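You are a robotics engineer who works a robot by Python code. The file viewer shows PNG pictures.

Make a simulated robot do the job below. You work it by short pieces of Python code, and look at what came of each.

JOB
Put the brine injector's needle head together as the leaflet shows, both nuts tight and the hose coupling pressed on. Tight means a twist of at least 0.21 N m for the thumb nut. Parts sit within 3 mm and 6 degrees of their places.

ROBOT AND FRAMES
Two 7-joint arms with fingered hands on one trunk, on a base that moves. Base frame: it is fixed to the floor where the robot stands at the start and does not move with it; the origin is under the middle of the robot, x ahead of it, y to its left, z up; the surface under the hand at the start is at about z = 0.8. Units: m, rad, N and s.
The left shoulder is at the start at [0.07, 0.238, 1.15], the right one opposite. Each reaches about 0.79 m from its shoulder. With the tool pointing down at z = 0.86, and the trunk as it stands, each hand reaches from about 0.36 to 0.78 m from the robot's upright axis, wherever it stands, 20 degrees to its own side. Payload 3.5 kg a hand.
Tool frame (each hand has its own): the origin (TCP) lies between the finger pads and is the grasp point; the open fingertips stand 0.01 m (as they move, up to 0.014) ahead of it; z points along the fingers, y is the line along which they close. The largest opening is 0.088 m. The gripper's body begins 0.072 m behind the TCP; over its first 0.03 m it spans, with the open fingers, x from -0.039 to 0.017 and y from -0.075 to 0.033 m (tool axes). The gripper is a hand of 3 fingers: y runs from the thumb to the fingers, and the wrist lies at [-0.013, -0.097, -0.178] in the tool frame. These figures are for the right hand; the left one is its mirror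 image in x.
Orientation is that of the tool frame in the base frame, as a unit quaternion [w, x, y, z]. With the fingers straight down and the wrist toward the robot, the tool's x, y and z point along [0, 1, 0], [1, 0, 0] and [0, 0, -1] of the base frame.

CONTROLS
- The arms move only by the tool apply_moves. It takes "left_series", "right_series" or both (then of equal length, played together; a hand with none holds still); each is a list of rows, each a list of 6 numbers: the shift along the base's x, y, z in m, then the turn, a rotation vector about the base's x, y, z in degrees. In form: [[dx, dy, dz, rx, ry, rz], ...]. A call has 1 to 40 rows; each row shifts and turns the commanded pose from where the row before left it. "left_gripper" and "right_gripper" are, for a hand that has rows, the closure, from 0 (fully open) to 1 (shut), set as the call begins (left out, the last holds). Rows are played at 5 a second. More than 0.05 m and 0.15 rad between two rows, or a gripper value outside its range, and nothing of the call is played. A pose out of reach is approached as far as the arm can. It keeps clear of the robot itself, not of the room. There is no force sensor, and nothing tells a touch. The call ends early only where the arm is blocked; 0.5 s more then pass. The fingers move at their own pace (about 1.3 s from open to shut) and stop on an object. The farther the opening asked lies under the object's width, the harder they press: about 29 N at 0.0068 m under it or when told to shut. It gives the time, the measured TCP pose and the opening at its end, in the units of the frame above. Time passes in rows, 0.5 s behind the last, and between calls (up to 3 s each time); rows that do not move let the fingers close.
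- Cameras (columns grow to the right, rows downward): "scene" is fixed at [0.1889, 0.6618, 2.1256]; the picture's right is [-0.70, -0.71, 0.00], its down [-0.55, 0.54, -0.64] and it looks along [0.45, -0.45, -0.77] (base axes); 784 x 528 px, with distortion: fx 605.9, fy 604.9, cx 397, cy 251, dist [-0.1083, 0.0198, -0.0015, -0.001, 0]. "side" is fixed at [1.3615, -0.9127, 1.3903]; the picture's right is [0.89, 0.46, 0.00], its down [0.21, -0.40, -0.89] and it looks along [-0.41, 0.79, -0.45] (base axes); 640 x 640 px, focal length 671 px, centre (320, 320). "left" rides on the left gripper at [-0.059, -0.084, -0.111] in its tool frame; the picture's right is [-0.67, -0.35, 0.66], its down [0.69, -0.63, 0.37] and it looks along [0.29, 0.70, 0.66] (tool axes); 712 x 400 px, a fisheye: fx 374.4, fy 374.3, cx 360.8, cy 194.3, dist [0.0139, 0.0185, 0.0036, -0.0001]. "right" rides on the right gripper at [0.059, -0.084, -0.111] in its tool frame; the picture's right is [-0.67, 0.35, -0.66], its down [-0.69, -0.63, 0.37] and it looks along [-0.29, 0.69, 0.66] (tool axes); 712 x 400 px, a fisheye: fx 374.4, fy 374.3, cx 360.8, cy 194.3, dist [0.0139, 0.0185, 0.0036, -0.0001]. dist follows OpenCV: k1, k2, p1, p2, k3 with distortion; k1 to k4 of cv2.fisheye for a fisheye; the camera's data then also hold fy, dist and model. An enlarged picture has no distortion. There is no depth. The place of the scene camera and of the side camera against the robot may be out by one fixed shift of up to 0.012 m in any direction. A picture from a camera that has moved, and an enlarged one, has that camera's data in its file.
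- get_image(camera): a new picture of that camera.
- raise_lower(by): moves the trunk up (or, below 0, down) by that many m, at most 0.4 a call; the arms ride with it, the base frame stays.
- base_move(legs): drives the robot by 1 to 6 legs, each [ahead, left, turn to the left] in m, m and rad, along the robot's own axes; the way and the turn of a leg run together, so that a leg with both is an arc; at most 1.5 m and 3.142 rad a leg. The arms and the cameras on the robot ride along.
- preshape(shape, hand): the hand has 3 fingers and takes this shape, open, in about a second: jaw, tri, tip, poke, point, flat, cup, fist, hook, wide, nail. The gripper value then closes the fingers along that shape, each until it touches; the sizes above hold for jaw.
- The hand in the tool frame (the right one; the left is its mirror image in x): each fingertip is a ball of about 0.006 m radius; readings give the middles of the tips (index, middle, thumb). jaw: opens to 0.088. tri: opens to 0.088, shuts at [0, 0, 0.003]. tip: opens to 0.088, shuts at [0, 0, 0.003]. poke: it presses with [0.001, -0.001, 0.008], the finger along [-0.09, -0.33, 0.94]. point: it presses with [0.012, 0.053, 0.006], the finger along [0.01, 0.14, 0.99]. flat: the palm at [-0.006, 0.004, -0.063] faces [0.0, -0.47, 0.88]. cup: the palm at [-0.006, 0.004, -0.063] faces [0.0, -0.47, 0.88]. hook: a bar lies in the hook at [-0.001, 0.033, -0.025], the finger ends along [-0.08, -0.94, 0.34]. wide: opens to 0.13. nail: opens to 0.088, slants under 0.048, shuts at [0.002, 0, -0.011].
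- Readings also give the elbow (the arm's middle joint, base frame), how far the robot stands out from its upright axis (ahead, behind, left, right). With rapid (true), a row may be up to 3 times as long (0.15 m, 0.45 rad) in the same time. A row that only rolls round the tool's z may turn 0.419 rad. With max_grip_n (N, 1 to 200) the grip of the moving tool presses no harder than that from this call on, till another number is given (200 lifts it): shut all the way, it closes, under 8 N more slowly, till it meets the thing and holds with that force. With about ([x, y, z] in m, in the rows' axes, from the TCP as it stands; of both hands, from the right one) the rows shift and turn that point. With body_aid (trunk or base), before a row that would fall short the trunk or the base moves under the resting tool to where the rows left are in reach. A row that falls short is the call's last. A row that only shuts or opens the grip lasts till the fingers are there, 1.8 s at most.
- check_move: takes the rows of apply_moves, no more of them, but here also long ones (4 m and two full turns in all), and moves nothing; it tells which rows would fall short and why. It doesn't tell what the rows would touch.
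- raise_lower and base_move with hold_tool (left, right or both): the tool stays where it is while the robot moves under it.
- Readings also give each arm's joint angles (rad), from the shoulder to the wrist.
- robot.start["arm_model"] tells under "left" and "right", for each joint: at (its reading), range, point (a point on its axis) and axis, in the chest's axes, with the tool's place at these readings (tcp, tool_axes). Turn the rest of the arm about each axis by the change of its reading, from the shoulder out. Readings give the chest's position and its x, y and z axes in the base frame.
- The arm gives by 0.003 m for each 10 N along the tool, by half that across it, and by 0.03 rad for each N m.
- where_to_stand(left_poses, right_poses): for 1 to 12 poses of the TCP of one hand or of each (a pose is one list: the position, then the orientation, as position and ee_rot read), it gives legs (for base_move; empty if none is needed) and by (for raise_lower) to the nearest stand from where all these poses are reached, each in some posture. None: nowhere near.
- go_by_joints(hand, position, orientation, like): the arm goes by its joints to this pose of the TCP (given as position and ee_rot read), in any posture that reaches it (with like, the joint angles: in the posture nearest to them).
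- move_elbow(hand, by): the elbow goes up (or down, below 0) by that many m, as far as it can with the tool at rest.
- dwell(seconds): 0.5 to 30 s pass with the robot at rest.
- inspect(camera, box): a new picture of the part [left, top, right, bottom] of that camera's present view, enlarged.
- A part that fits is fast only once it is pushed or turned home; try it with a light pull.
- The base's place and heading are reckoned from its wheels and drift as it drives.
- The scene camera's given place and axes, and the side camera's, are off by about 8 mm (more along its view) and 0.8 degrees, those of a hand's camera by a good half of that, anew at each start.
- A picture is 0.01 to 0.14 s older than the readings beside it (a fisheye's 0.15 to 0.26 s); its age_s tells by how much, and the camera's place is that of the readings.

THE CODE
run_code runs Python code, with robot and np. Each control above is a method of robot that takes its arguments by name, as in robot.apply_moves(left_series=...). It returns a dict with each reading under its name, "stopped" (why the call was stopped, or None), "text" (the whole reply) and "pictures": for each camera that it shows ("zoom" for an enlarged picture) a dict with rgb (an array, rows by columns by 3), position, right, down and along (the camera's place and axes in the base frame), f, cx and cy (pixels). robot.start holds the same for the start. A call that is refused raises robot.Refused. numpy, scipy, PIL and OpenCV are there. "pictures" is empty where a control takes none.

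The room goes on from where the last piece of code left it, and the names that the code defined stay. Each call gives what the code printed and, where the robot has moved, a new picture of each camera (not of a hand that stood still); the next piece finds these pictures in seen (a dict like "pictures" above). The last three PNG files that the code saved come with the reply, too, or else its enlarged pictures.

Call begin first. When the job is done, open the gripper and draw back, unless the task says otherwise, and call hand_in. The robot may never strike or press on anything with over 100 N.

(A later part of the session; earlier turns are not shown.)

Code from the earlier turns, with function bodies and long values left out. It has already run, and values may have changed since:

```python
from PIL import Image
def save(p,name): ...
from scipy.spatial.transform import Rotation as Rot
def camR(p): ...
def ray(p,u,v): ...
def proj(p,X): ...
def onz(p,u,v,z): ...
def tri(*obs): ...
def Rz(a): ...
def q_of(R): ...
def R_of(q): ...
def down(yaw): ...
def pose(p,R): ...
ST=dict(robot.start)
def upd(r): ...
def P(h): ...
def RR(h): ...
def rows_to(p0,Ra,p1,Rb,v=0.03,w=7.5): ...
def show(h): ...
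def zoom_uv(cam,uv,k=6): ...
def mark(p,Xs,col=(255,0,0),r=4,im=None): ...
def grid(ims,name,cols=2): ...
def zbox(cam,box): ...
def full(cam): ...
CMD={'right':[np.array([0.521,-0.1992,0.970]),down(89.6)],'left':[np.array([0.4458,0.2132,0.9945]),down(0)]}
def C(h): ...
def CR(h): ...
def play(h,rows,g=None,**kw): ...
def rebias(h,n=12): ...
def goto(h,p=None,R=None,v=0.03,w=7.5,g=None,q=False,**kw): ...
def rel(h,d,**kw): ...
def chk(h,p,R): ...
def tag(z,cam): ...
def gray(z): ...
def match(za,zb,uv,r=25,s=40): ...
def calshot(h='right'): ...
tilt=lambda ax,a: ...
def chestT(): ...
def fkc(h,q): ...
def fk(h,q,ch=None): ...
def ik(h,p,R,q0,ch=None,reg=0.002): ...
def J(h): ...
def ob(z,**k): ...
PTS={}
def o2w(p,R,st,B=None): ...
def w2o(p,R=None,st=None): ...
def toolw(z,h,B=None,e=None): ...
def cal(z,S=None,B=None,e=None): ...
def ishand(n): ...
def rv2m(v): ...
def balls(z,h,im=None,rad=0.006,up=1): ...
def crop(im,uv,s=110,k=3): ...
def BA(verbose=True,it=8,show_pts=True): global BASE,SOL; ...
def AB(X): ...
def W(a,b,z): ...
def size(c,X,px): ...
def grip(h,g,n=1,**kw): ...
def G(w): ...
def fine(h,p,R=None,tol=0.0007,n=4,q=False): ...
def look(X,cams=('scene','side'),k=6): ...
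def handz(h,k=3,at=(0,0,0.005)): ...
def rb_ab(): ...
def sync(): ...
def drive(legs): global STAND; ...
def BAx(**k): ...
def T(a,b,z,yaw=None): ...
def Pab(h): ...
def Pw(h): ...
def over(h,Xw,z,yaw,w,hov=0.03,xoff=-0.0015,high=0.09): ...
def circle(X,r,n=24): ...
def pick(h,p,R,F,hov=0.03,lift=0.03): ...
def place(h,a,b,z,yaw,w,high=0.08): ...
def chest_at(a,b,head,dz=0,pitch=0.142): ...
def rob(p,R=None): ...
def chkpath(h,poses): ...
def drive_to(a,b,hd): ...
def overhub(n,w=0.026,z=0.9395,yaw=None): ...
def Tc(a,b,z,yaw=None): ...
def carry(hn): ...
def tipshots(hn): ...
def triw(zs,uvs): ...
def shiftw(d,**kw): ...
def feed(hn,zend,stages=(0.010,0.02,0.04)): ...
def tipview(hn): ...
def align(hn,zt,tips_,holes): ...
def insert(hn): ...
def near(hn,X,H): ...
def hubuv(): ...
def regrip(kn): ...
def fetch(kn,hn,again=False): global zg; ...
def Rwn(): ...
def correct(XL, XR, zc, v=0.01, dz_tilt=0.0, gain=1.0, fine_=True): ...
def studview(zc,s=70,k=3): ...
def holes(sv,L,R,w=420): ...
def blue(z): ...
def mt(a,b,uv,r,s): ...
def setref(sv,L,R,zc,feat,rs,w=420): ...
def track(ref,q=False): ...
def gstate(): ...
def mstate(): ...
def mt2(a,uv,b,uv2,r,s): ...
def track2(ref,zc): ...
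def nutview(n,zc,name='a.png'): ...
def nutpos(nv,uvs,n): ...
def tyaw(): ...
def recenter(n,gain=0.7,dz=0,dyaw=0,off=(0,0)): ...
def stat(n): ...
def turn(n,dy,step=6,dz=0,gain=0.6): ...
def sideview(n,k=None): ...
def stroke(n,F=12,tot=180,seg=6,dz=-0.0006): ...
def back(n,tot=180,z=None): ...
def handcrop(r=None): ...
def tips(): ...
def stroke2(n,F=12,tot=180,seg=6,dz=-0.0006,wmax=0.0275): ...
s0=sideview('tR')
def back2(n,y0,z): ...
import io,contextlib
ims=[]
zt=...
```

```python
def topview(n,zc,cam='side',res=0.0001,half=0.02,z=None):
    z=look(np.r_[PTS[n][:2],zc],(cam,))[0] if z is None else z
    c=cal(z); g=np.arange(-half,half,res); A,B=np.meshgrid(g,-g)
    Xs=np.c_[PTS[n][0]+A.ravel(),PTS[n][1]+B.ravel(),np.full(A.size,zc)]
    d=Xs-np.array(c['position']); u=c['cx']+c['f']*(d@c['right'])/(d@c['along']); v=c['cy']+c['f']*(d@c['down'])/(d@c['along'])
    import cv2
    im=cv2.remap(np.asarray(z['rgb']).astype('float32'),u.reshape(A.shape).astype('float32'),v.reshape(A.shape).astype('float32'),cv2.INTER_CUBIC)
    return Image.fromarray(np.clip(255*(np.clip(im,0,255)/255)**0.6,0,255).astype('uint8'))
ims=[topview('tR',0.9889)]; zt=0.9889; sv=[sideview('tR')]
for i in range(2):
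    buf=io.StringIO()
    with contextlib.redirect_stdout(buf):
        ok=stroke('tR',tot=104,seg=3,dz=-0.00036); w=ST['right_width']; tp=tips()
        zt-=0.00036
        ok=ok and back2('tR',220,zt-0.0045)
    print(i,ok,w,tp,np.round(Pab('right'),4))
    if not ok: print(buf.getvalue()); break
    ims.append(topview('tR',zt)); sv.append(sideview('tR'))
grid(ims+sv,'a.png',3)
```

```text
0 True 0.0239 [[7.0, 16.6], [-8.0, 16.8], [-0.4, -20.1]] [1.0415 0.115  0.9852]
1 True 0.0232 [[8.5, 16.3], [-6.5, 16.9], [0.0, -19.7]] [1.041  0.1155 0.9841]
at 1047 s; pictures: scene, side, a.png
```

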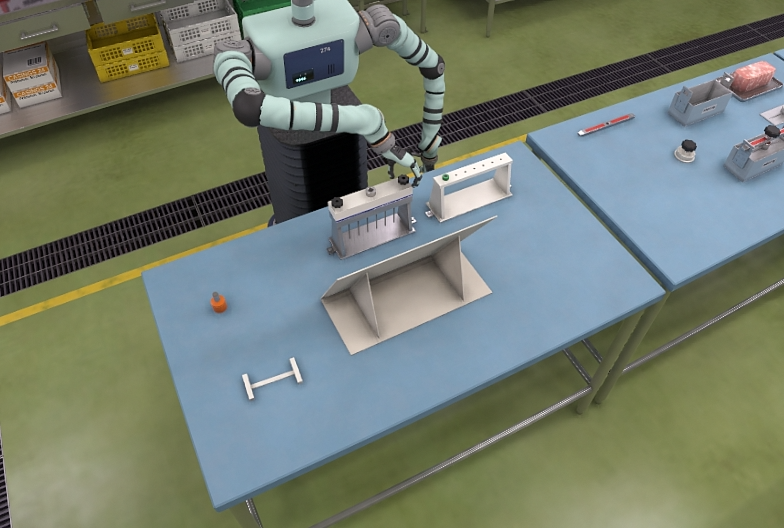

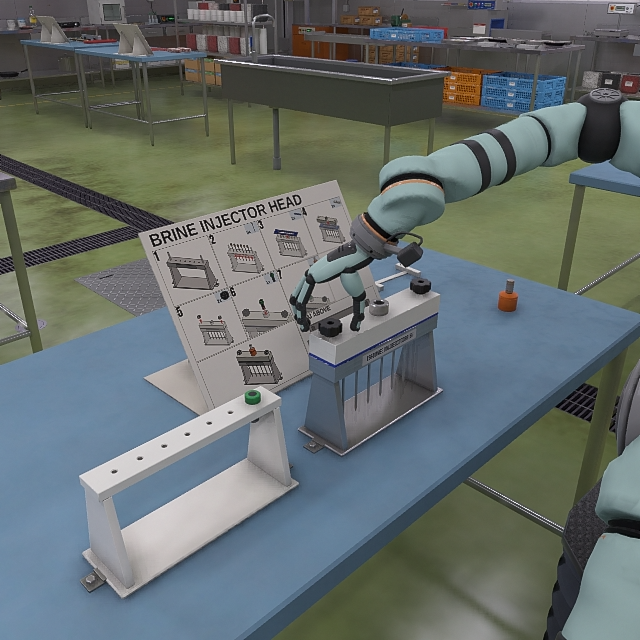

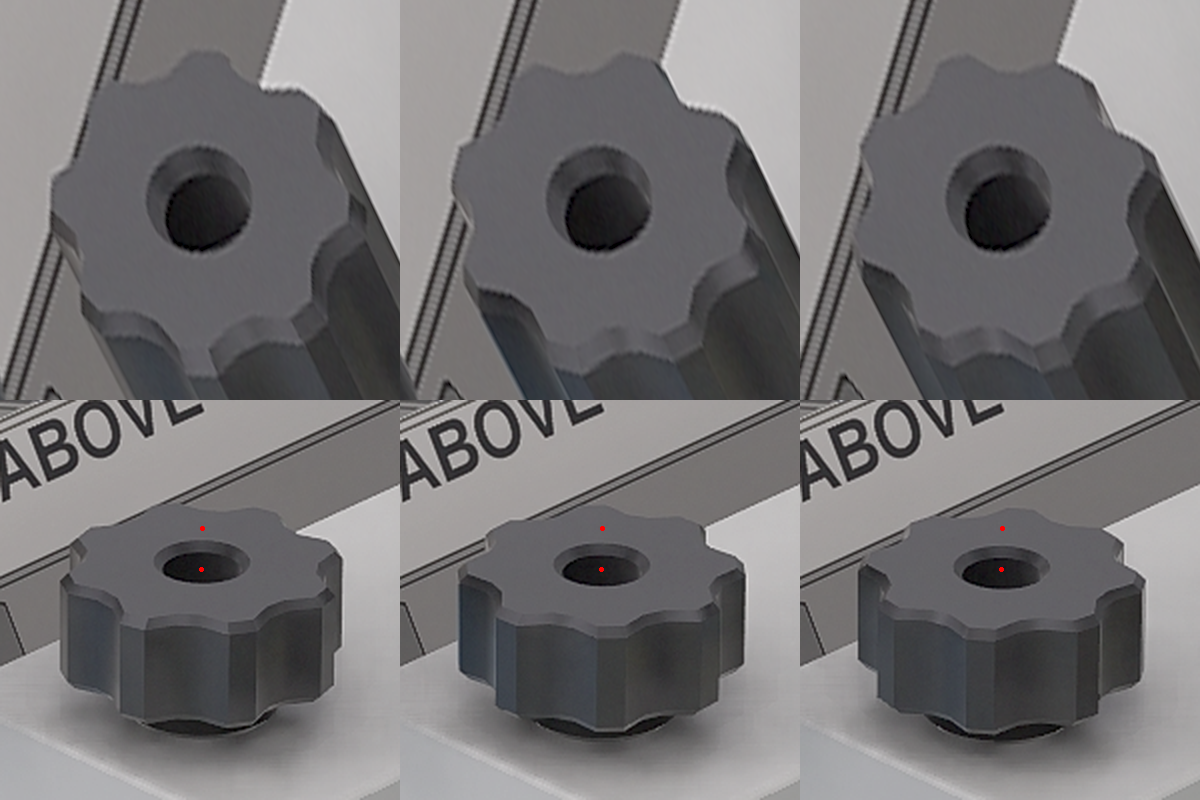

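```python
def short(n,F,deg,y0,z,zc=0.988,step=3):
    buf=io.StringIO()
    with contextlib.redirect_stdout(buf):
        grip('right',1.0,2,max_grip_n=F); w0=ST['right_width']; t0=tips()
        r=turn(n,-deg,step=step,gain=0.2); y1=tyaw(); j1=np.array(J('right')); w1=ST['right_width']; t1=np.round(np.array(ST['right_fingertips'])*1e3,1).tolist(); hc=handcrop(); o=np.round(AB(Pw('right')-PTS[n])*1e3,1)
        grip('right',G(0.052),2); y2=tyaw(); j2=np.array(J('right'))
        ok=back2(n,y0,z)
    print('F',F,'w',w0,w1,'yaw held %.2f free %.2f  wind-up %.2f deg = %.2f Nm'%(y1,y2,y1-y2,np.radians(y1-y2)/0.03),'dj',np.round(j1-j2,3),o,t1)
    if r.get('bad') or not ok: print(buf.getvalue()); raise RuntimeError
    return topview(n,zc),hc.resize((400,400))
res=[short('tR',12,35,220,0.9837) for i in range(3)]
grid([r[0] for r in res]+[r[1] for r in res],'a.png',3)
```

```text
F 12 w 0.0257 0.0242 yaw held 184.93 free 185.09  wind-up -0.16 deg = -0.09 Nm dj [-0.002  0.002  0.     0.001  0.    -0.002  0.   ] [-0.6  1.   1.8] [[7.0, 17.8, 3.6], [-7.2, 15.7, 2.7], [0.3, -20.6, 1.8]]
F 12 w 0.0254 0.0234 yaw held 185.09 free 185.09  wind-up 0.00 deg = 0.00 Nm dj [ 0.    -0.002  0.     0.     0.     0.     0.   ] [0.4 0.3 1.4] [[8.0, 17.3, 3.3], [-7.5, 17.2, 3.7], [0.2, -20.2, 2.0]]
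right g 1.0 w 0.0254 [[0.007, 0.0182, 0.0038], [-0.0057, 0.0168, 0.0028], [0.0002, -0.0202, 0.002]]
yaw 185.1 off [0.4 0.3 1.4] P-C [0.7 4.2 6.5] rot [-0.   0.1  0.3] w 0.0234
right g 0.40909090909090906 w 0.0517 [[0.0074, 0.0324, 0.0033], [-0.0069, 0.032, 0.0038], [-0.0005, -0.0325, 0.0022]]
right g 0.40909090909090906 w 0.0516 [[0.0074, 0.0324, 0.0033], [-0.0069, 0.032, 0.0038], [-0.0005, -0.0325, 0.0022]]
!! off command [ 2.   4.1  8.3  0.1  0.2 -0.3] 
yaw 202.0 off [1.  0.5 3.7] P-C [0. 0. 0.] rot [0. 0. 0.] w 0.0516

Traceback (most recent call last):
  File "code114", line 11, in <module>
    res=[short('tR',12,35,220,0.9837) for i in range(3)]
         ~~~~~^^^^^^^^^^^^^^^^^^^^^^^
  File "code114", line 9, in short
    if r.get('bad') or not ok: print(buf.getvalue()); raise RuntimeError
                                                      ^^^^^^^^^^^^^^^^^^
RuntimeError
at 1063 s; pictures: scene, right, side, 1401_zoom.png, 1406_zoom.png, 1409_zoom.png
```

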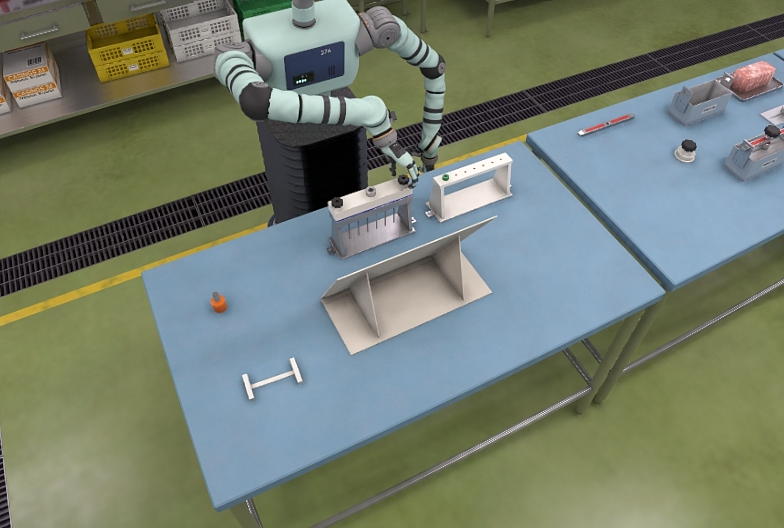

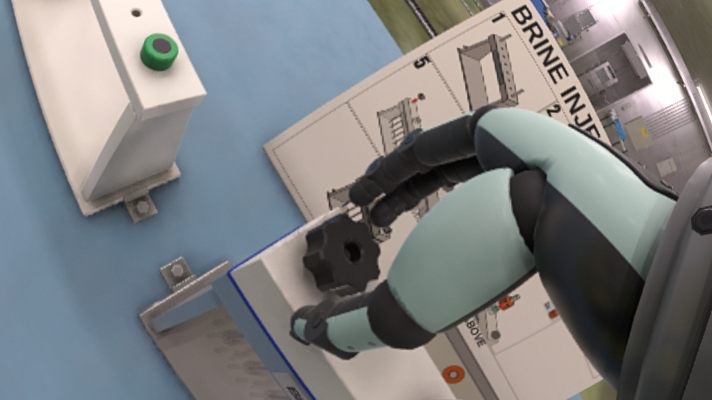

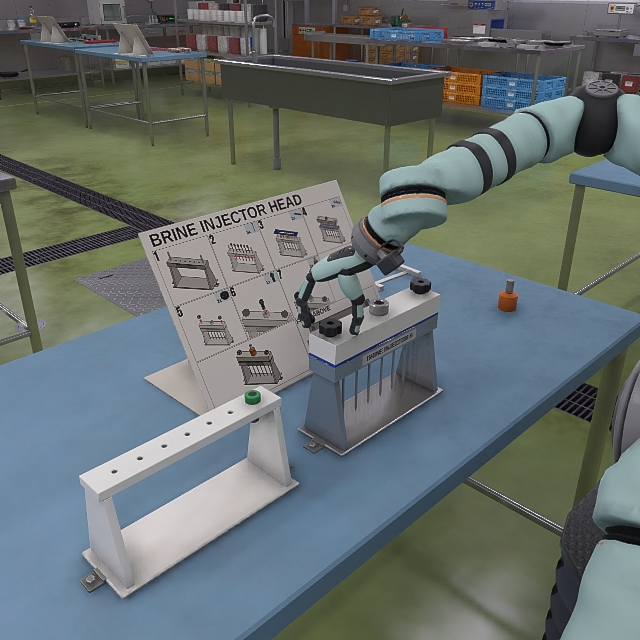

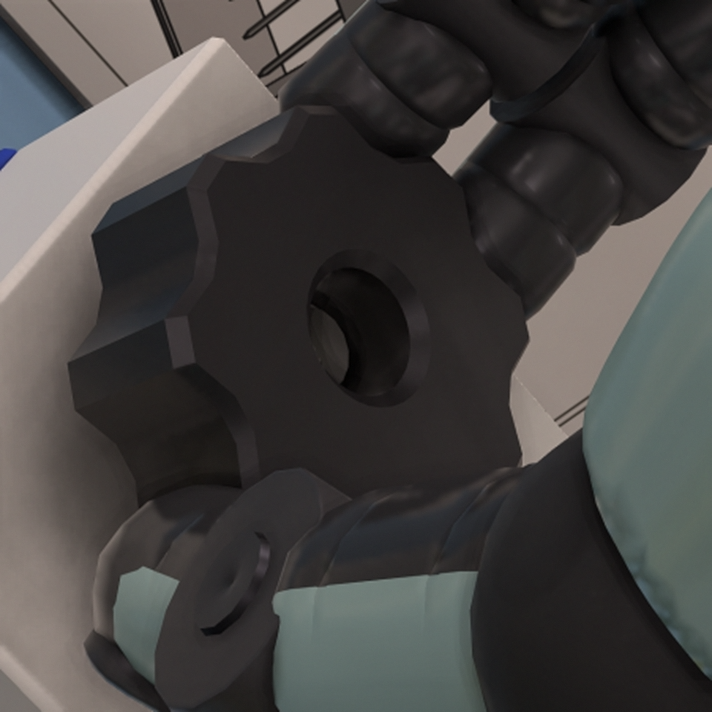

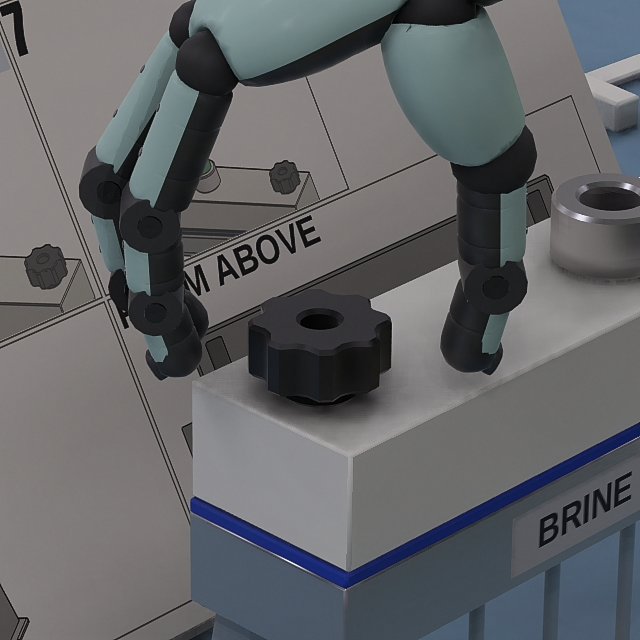

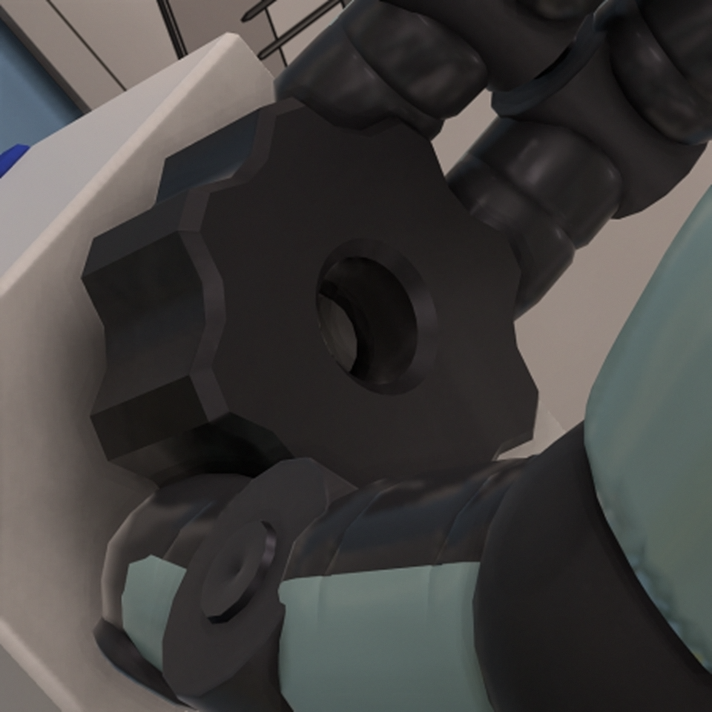

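```python
def sync(): CMD['right']=[P('right'),RR('right')]
sync(); back2('tR',220,0.9837)
t0=topview('tR',0.988)
res=[]
for i in range(3):
    sync(); res.append(short('tR',12,35,220,0.9837))
grid([t0]+[r[0] for r in res]+[sideview('tR')]+[r[1] for r in res],'a.png',4)
```

```text
right g 0.40909090909090906 w 0.0516 [[0.0074, 0.0324, 0.0033], [-0.0069, 0.032, 0.0038], [-0.0005, -0.0325, 0.0022]]
yaw 211.1 off [-0.8 -1.4  1.9] P-C [-1.6 -1.3 -0.8] rot [ 0.1 -0.1  0.1] w 0.0516
yaw 220.5 off [0.7 1.9 2.9] P-C [-0.1  0.6 -0. ] rot [-0.3 -0.5  0.5] w 0.0516
yaw 220.5 off [0.3 0.4 2.4] P-C [-0.1  0.3 -0. ] rot [-0.3 -0.5  0.5] w 0.0516
F 12 w 0.0256 0.0229 yaw held 185.41 free 185.25  wind-up 0.16 deg = 0.09 Nm dj [-0.002  0.002  0.     0.    -0.001 -0.004 -0.004] [0.2 0.1 2.6] [[6.7, 17.0, 2.5], [-8.5, 15.9, 4.4], [-0.8, -21.1, 1.7]]
F 12 w 0.0252 0.0237 yaw held 185.41 free 185.09  wind-up 0.32 deg = 0.19 Nm dj [-0.002  0.002  0.     0.002  0.    -0.003 -0.002] [-0.7 -0.   1.6] [[7.4, 17.5, 2.8], [-8.1, 16.6, 2.0], [-2.2, -20.1, 2.1]]
F 12 w 0.024 0.0238 yaw held 185.41 free 184.93  wind-up 0.48 deg = 0.28 Nm dj [-0.002  0.003  0.002  0.002  0.    -0.005 -0.005] [-0.1  1.4  2. ] [[8.2, 17.7, 3.0], [-8.1, 16.8, 3.2], [-3.3, -18.9, 2.3]]
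at 1091 s; pictures: scene, right, side, a.png
```

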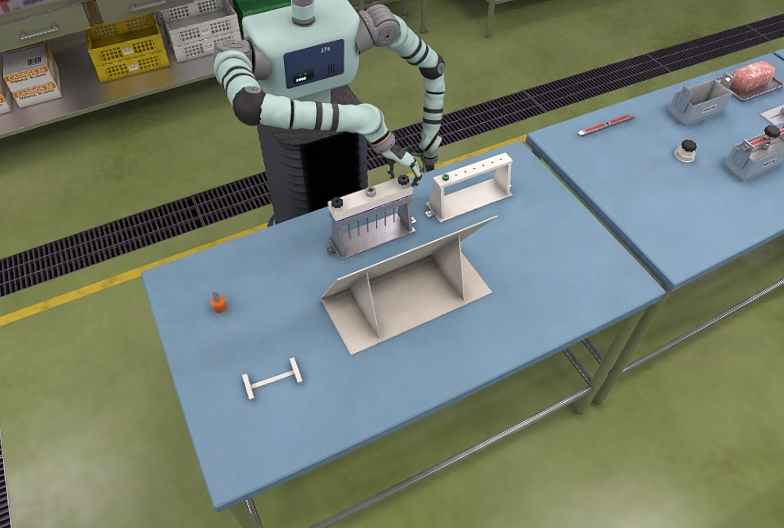

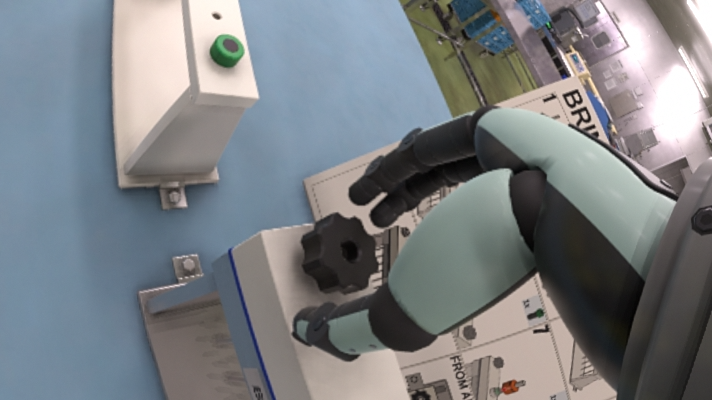

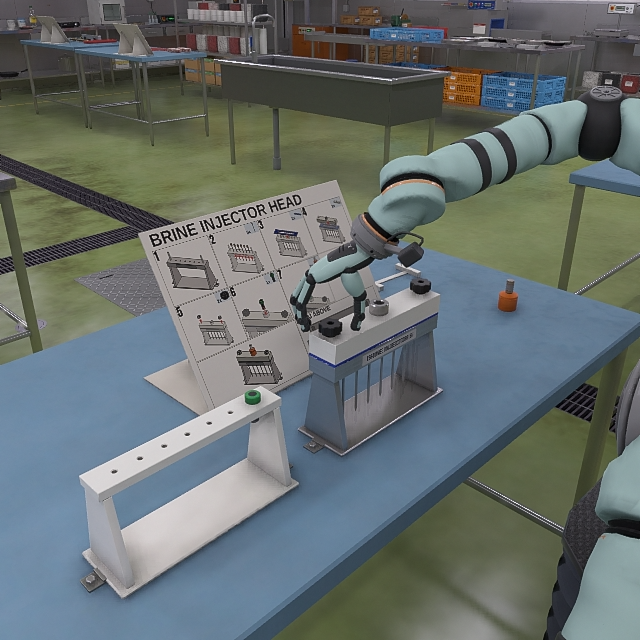

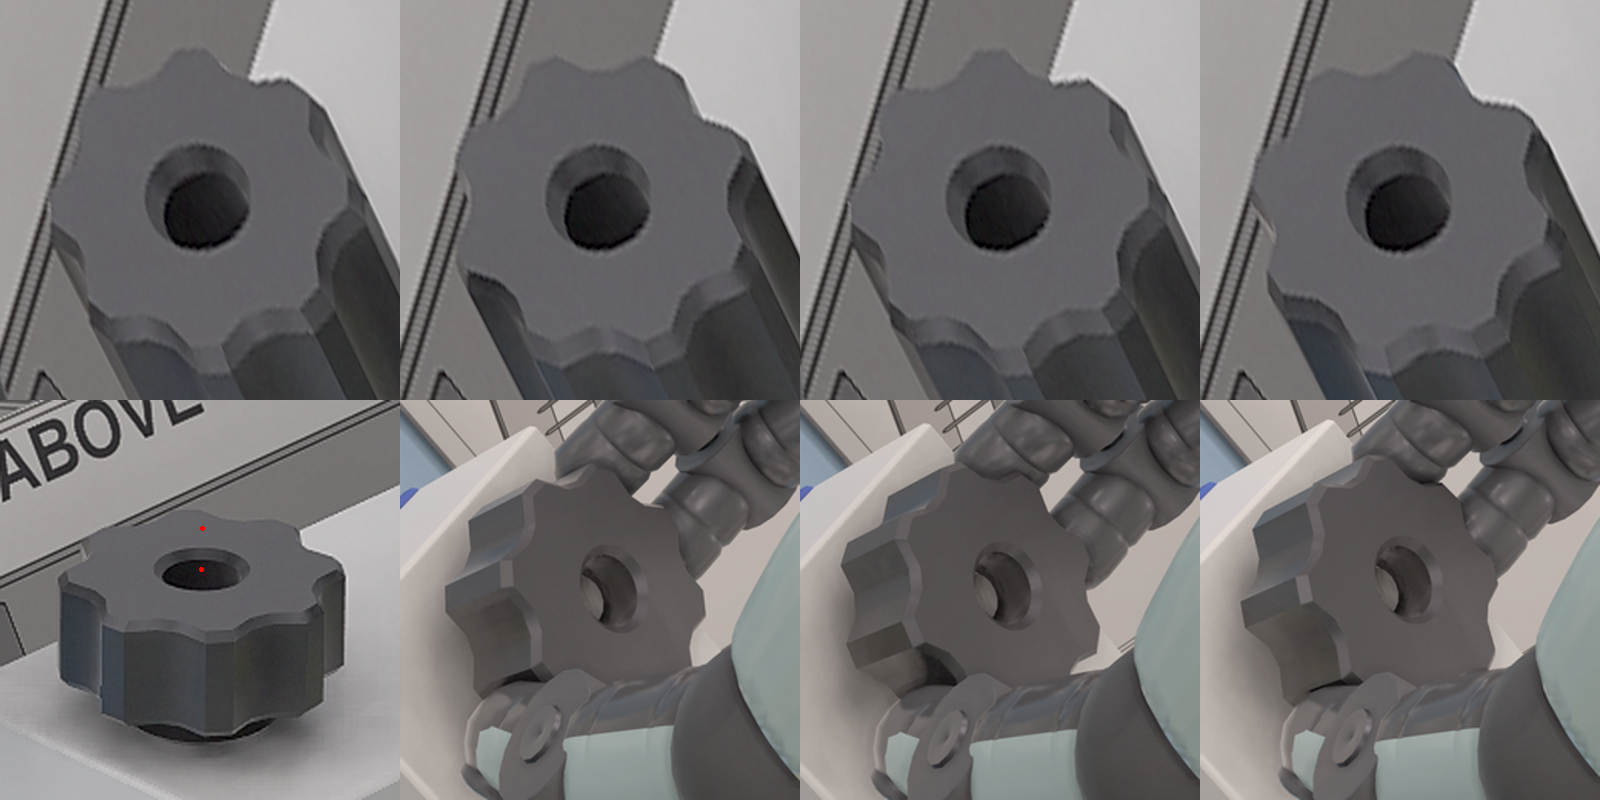

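```python
t0=res[-1][0]; res=[]
for i in range(3):
    sync(); res.append(short('tR',22,35,220,0.9835))
grid([t0]+[r[0] for r in res]+[sideview('tR')]+[r[1] for r in res],'a.png',4)
```

```text
F 22 w 0.0221 0.0195 yaw held 185.25 free 184.84  wind-up 0.41 deg = 0.24 Nm dj [-0.002  0.003  0.003  0.004 -0.002 -0.007 -0.004] [ 1.3 -1.3  3. ] [[9.6, 16.5, 3.7], [-8.3, 16.8, 4.5], [-2.3, -18.3, 1.6]]
F 22 w 0.0252 0.0213 yaw held 185.66 free 185.25  wind-up 0.41 deg = 0.24 Nm dj [-0.002  0.003  0.     0.003 -0.002 -0.005 -0.003] [1.1 0.6 2.1] [[9.0, 16.3, 2.7], [-7.1, 17.2, 2.9], [-3.4, -17.7, 2.2]]
F 22 w 0.0209 0.0199 yaw held 185.02 free 184.61  wind-up 0.41 deg = 0.24 Nm dj [-0.002  0.005  0.     0.005 -0.003 -0.005 -0.003] [0.7 1.3 0.3] [[9.0, 15.9, 4.2], [-7.1, 16.6, 2.8], [-6.0, -17.6, 1.5]]
at 1117 s; pictures: scene, side, a.png
```

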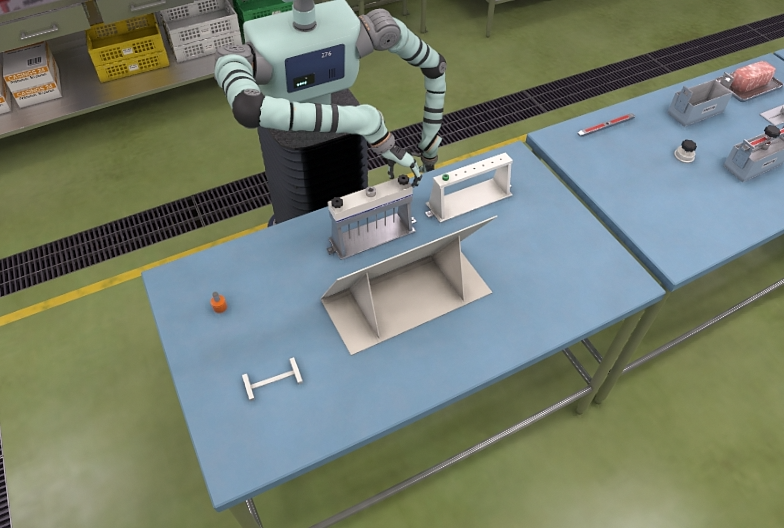

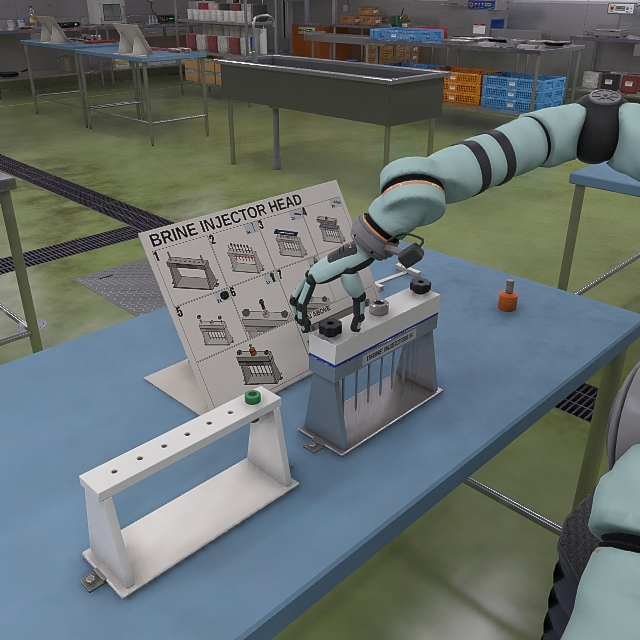

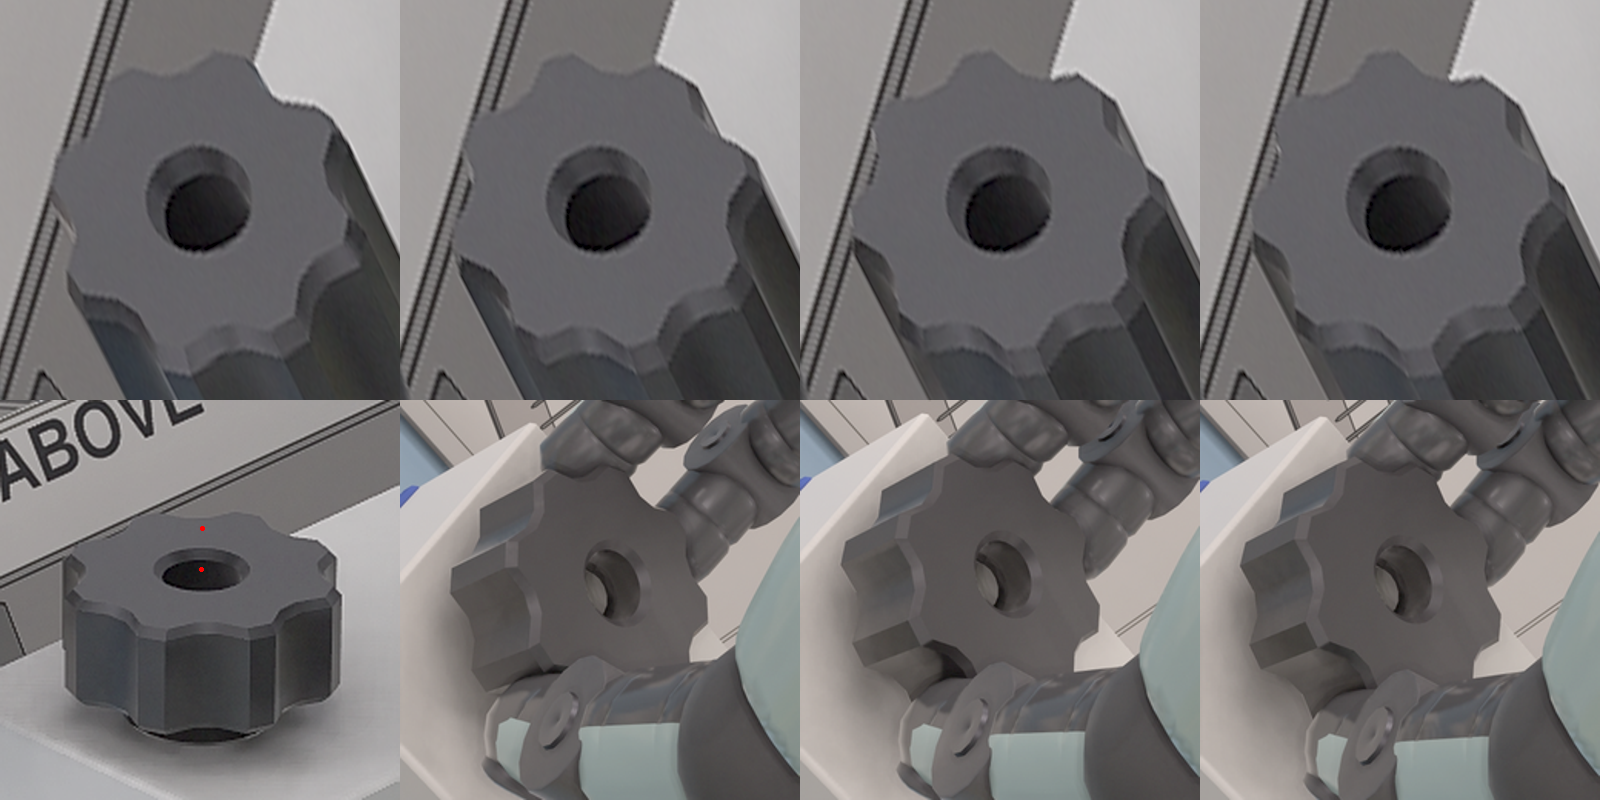

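```python
t0=res[-1][0]; res=[]
for i in range(2):
    sync(); res.append(short('tR',30,60,220,0.9830))
grid([t0]+[r[0] for r in res]+[sideview('tR')]+[r[1] for r in res],'a.png',3)
```

```text
F 30 w 0.0217 0.0116 yaw held 159.77 free 160.18  wind-up -0.41 deg = -0.24 Nm dj [ 0.     0.005 -0.003  0.006 -0.003  0.003  0.001] [-1.   7.2  1.7] [[5.7, 12.6, 2.0], [-11.2, 3.6, -0.5], [-9.1, 0.3, -4.6]]
F 30 w 0.0202 0.018 yaw held 160.54 free 160.02  wind-up 0.51 deg = 0.30 Nm dj [-0.004  0.002 -0.017  0.003  0.012 -0.026  0.009] [-0.2  3.6 -0. ] [[5.0, 16.3, 2.5], [-7.1, 13.2, 2.0], [-5.0, -18.0, 2.1]]
at 1140 s; pictures: scene, side, a.png
```

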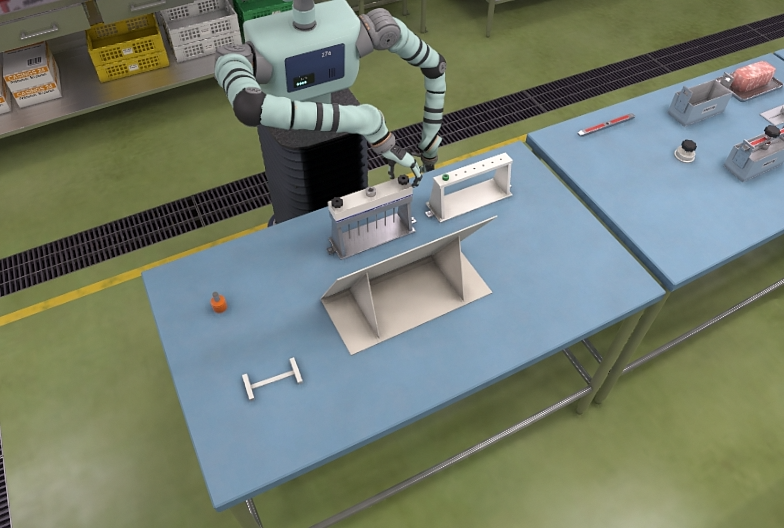

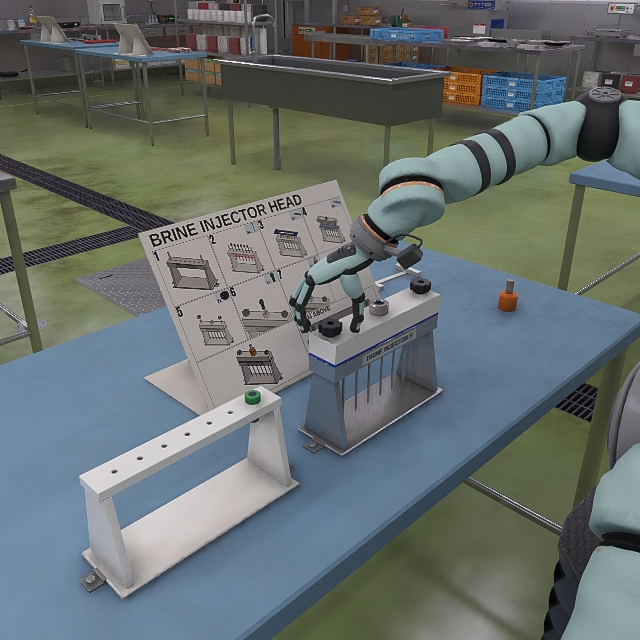

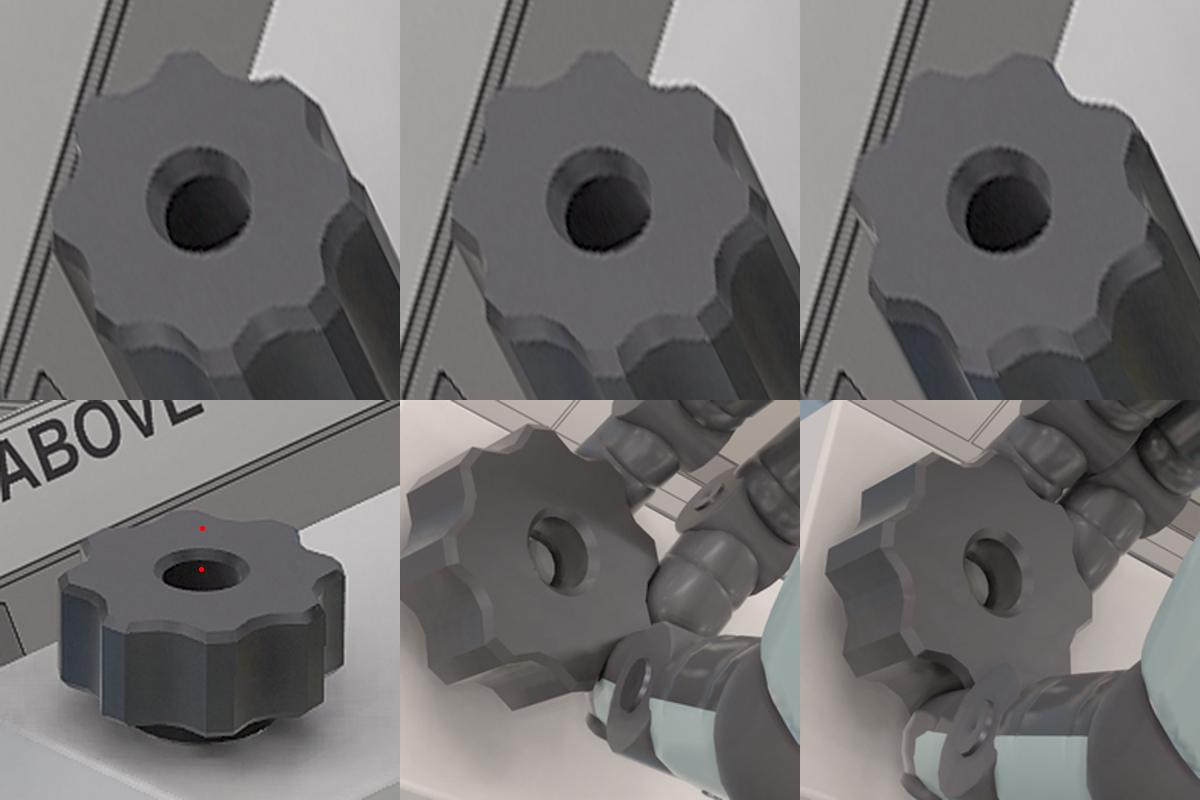

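```python
def short2(n,F,deg,y0,z,zc=0.9877,step=3,xo=0.0025):
    buf=io.StringIO()
    with contextlib.redirect_stdout(buf):
        sync(); grip('right',1.0,2,max_grip_n=F); w0=ST['right_width']
        k=int(np.ceil(deg/step)); R0=RR('right'); rows=[]; prev=np.zeros(3)
        for i in range(1,k+1):
            Ri=Rot.from_rotvec([0,0,-deg*i/k],degrees=True)*R0; o=Ri.apply([xo*min(1,i/k*1.3),0,0]); o[2]=0
            rows.append(list(o-prev)+[0,0,-deg/k]); prev=o
        r=play('right',rows); y1=tyaw(); w1=ST['right_width']; t1=np.round(np.array(ST['right_fingertips'])*1e3,1).tolist(); hc=handcrop()
        o=np.round(Rwn().inv().apply(Pw('right')-PTS[n])*1e3,1)
        grip('right',G(0.052),2); y2=tyaw()
        sync(); ok=back2(n,y0,z)
    print('F',F,'w',w0,w1,'yaw held %.2f free %.2f  wind-up %.2f deg = %.2f Nm'%(y1,y2,y1-y2,np.radians(y1-y2)/0.03),'hand off in tool',o,t1)
    if r.get('bad') or not ok: print(buf.getvalue()); raise RuntimeError
    return topview(n,zc),hc.resize((400,400))
t0=topview('tR',0.9877); res=[]
for i in range(2): res.append(short2('tR',30,50,220,0.9830))
grid([t0]+[r[0] for r in res]+[sideview('tR')]+[r[1] for r in res],'a.png',3)
```

```text
F 30 w 0.0197 0.0168 yaw held 170.13 free 169.88  wind-up 0.26 deg = 0.15 Nm hand off in tool [-2.1  0.8  0.6] [[6.8, 16.1, 3.1], [-9.7, 10.6, 1.9], [-10.7, -15.2, 1.7]]
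F 30 w 0.0216 0.0181 yaw held 170.29 free 170.13  wind-up 0.16 deg = 0.09 Nm hand off in tool [-3.7  1.9  0.2] [[4.7, 15.8, 2.8], [-9.5, 12.3, 1.7], [-6.0, -15.9, 1.2]]
at 1161 s; pictures: scene, side, a.png
```

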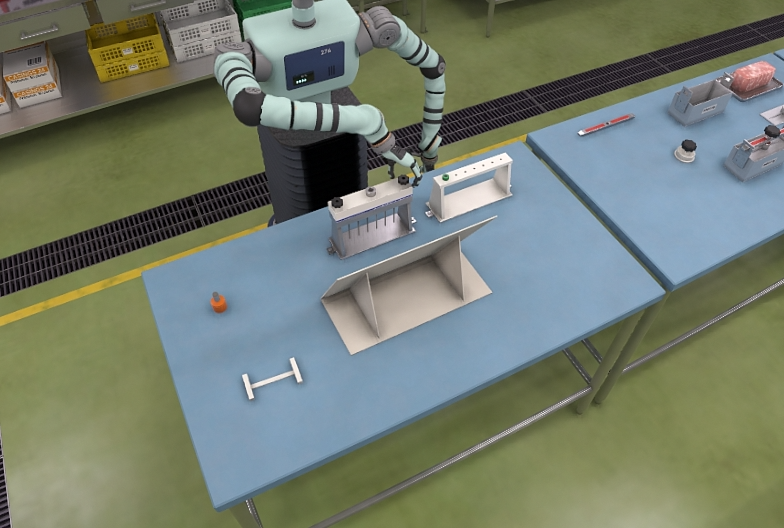

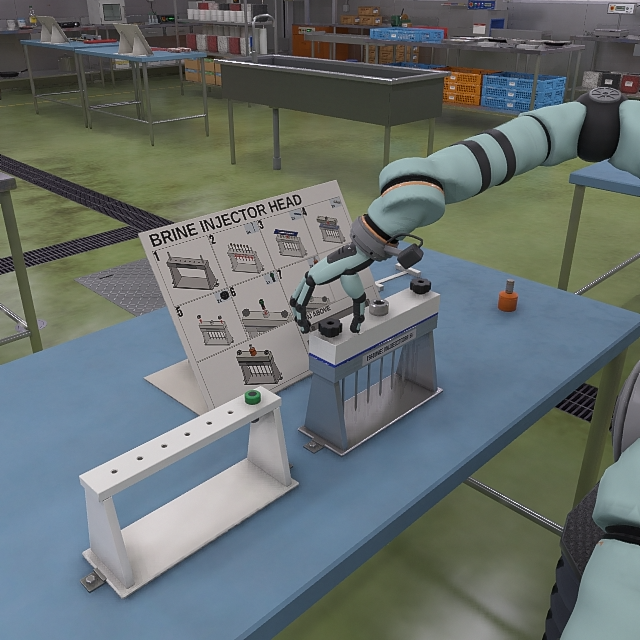

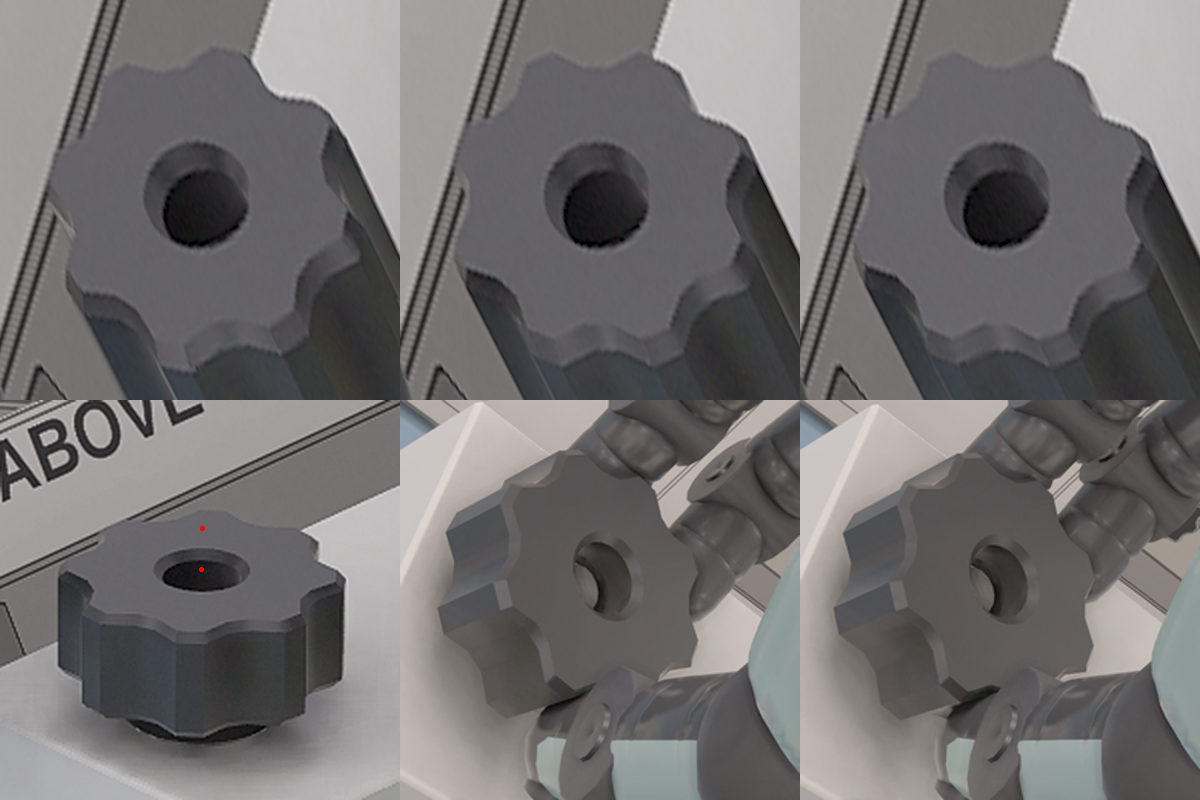

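```python
sync(); rel('right',[0,0,0.05],v=0.015,q=True)
aL,bL=AB(PTS['tL'])[:2]
goto('right',*T(aL,bL,1.03,205),v=0.02,q=True)
p,R=T(aL,bL,1.0,205); goto('right',p,R,v=0.01,q=True); fine('right',p,R,tol=0.001)
p,R=T(aL,bL,0.9835,205); rel('right',[0,0,-0.0165],v=0.006,q=True); fine('right',p,R,tol=0.001); stat('tL')
t0=topview('tL',0.988); res=[]
for F in (14,22,22):
    sync(); res.append(short('tL',F,35,205,0.9833))
grid([t0]+[r[0] for r in res]+[sideview('tL')]+[r[1] for r in res],'a.png',4)
```

```text
fine right [ 0.4 -0.5  0.8] iters 3
fine right [ 0.2  0.3 -0.7] iters 2
yaw 205.1 off [0.2 0.3 1.2] P-C [ 2.   0.7 -2. ] rot [-0.1 -0.2  0.1] w 0.0512
F 14 w 0.0256 0.0249 yaw held 170.13 free 170.04  wind-up 0.10 deg = 0.06 Nm dj [-0.001  0.004  0.     0.     0.002 -0.006 -0.005] [-0.1  0.4  1.3] [[6.8, 16.6, 2.5], [-7.9, 17.1, 3.3], [-1.8, -20.0, 1.8]]
F 22 w 0.022 0.0208 yaw held 170.55 free 169.88  wind-up 0.67 deg = 0.39 Nm dj [-0.002  0.004  0.     0.004  0.    -0.007 -0.004] [1.  1.7 1.4] [[8.9, 17.4, 3.1], [-7.0, 15.5, 3.1], [-2.2, -19.4, 2.4]]
F 22 w 0.0229 0.0201 yaw held 170.64 free 170.04  wind-up 0.61 deg = 0.35 Nm dj [-0.003  0.003  0.001  0.002  0.    -0.007 -0.004] [ 0.3 -0.1  1.3] [[8.6, 16.1, 3.7], [-7.4, 15.8, 2.6], [-2.3, -20.2, 2.2]]
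at 1198 s; pictures: scene, right, side, a.png
```

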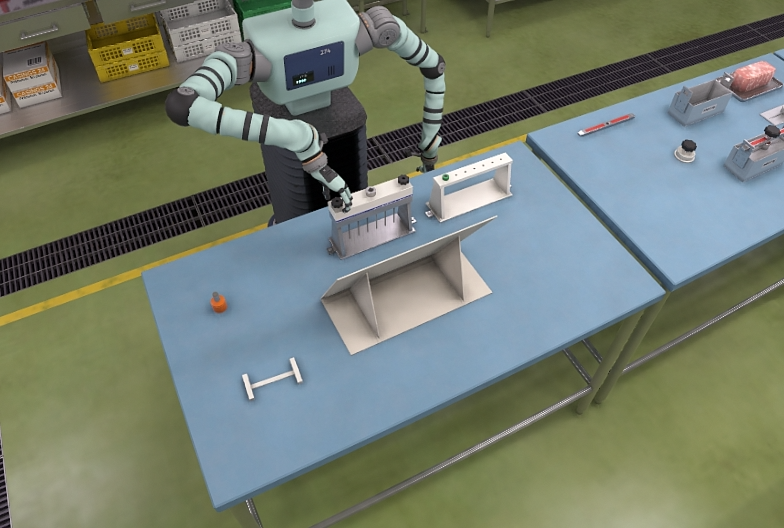

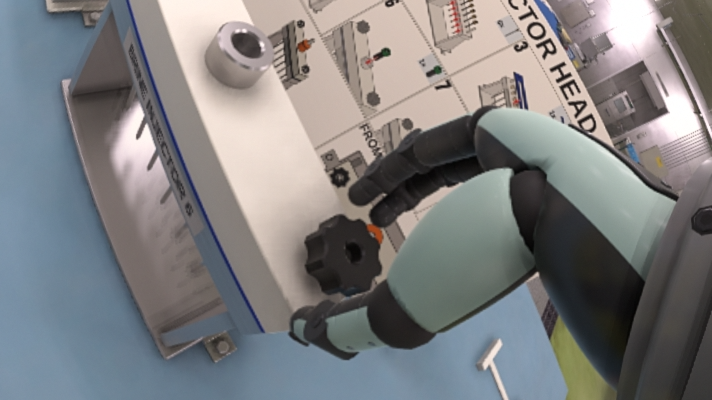

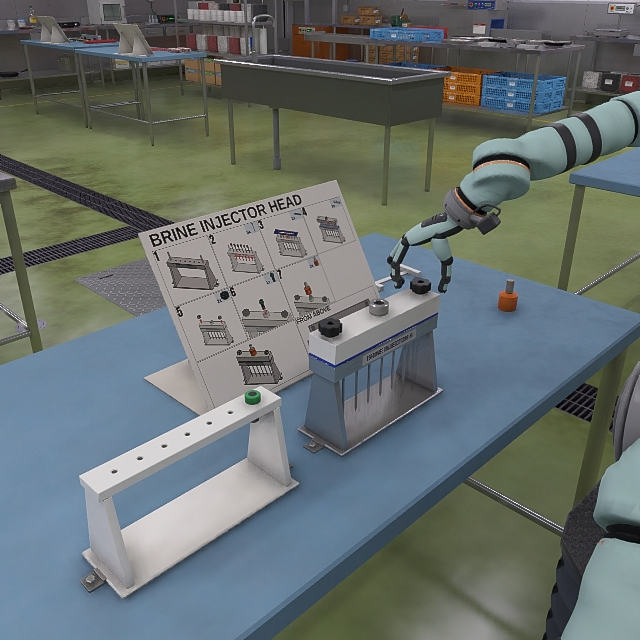

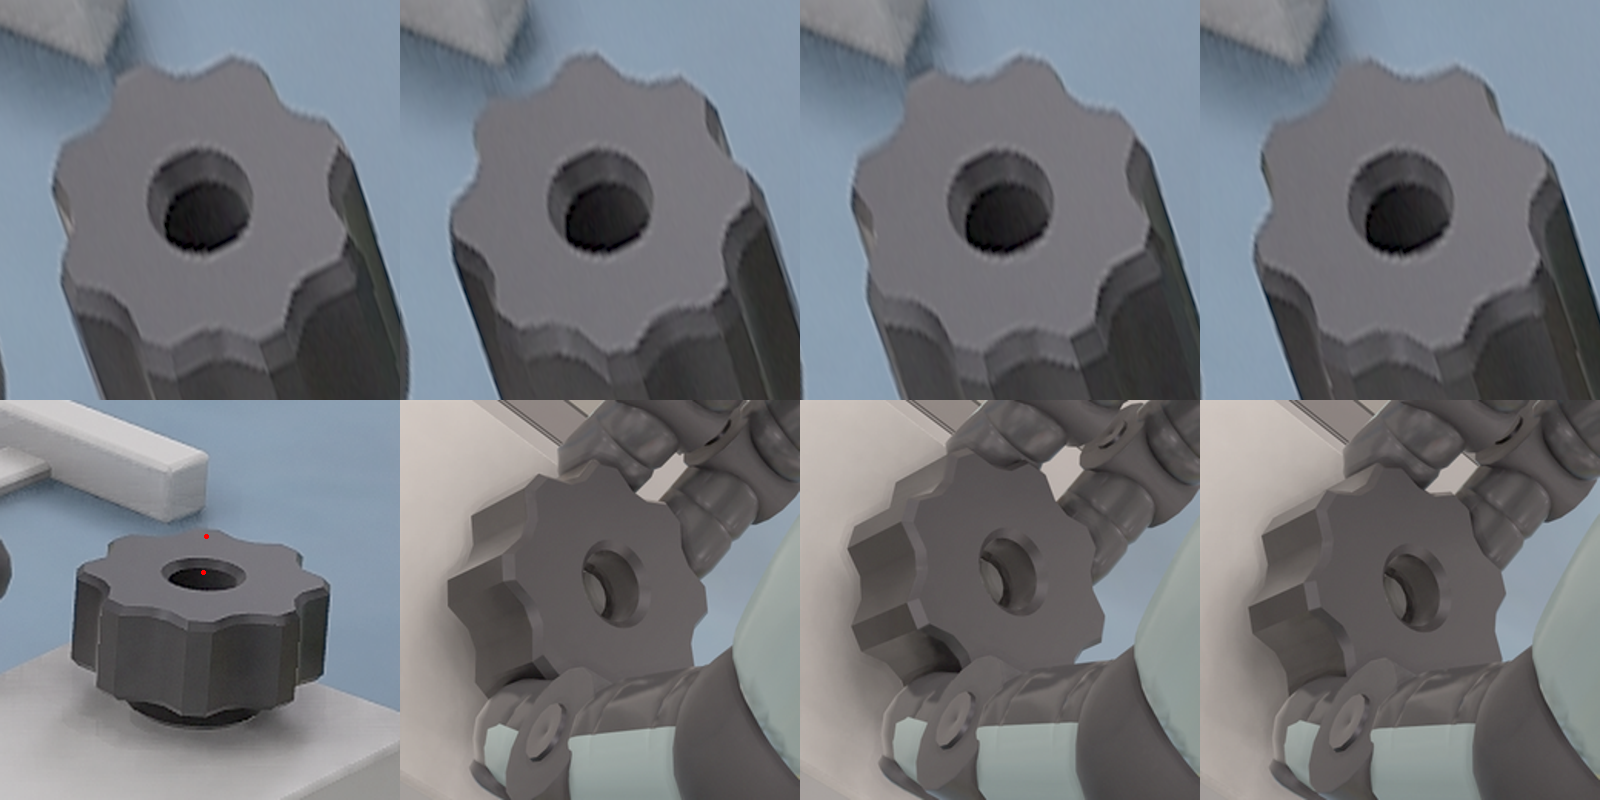

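```python
t0=res[-1][0]; res=[]
for F,dg in ((22,35),(24,35),(28,40)):
    sync(); res.append(short('tL',F,dg,205,0.9831))
grid([t0]+[r[0] for r in res]+[sideview('tL')]+[r[1] for r in res],'a.png',4)
```

```text
F 22 w 0.0239 0.0199 yaw held 170.80 free 170.13  wind-up 0.67 deg = 0.39 Nm dj [-0.004  0.005  0.     0.003 -0.001 -0.01  -0.005] [-0.6  0.4  0.3] [[8.8, 15.7, 2.8], [-9.2, 14.6, 2.0], [-5.9, -19.3, 2.7]]
F 24 w 0.0199 0.0178 yaw held 169.88 free 169.72  wind-up 0.16 deg = 0.09 Nm dj [-0.002  0.007  0.     0.005 -0.005 -0.004 -0.002] [0.1 5.7 1.5] [[6.5, 16.3, 3.6], [-7.4, 13.3, 2.5], [-3.6, -17.6, 1.7]]
F 28 w 0.0257 0.0181 yaw held 165.46 free 164.95  wind-up 0.51 deg = 0.30 Nm dj [-0.003  0.005  0.     0.003 -0.003 -0.007 -0.005] [0.1 3.3 1.2] [[9.0, 15.7, 3.3], [-7.9, 13.4, 2.2], [-7.1, -18.5, 1.5]]
at 1224 s; pictures: scene, side, a.png
```

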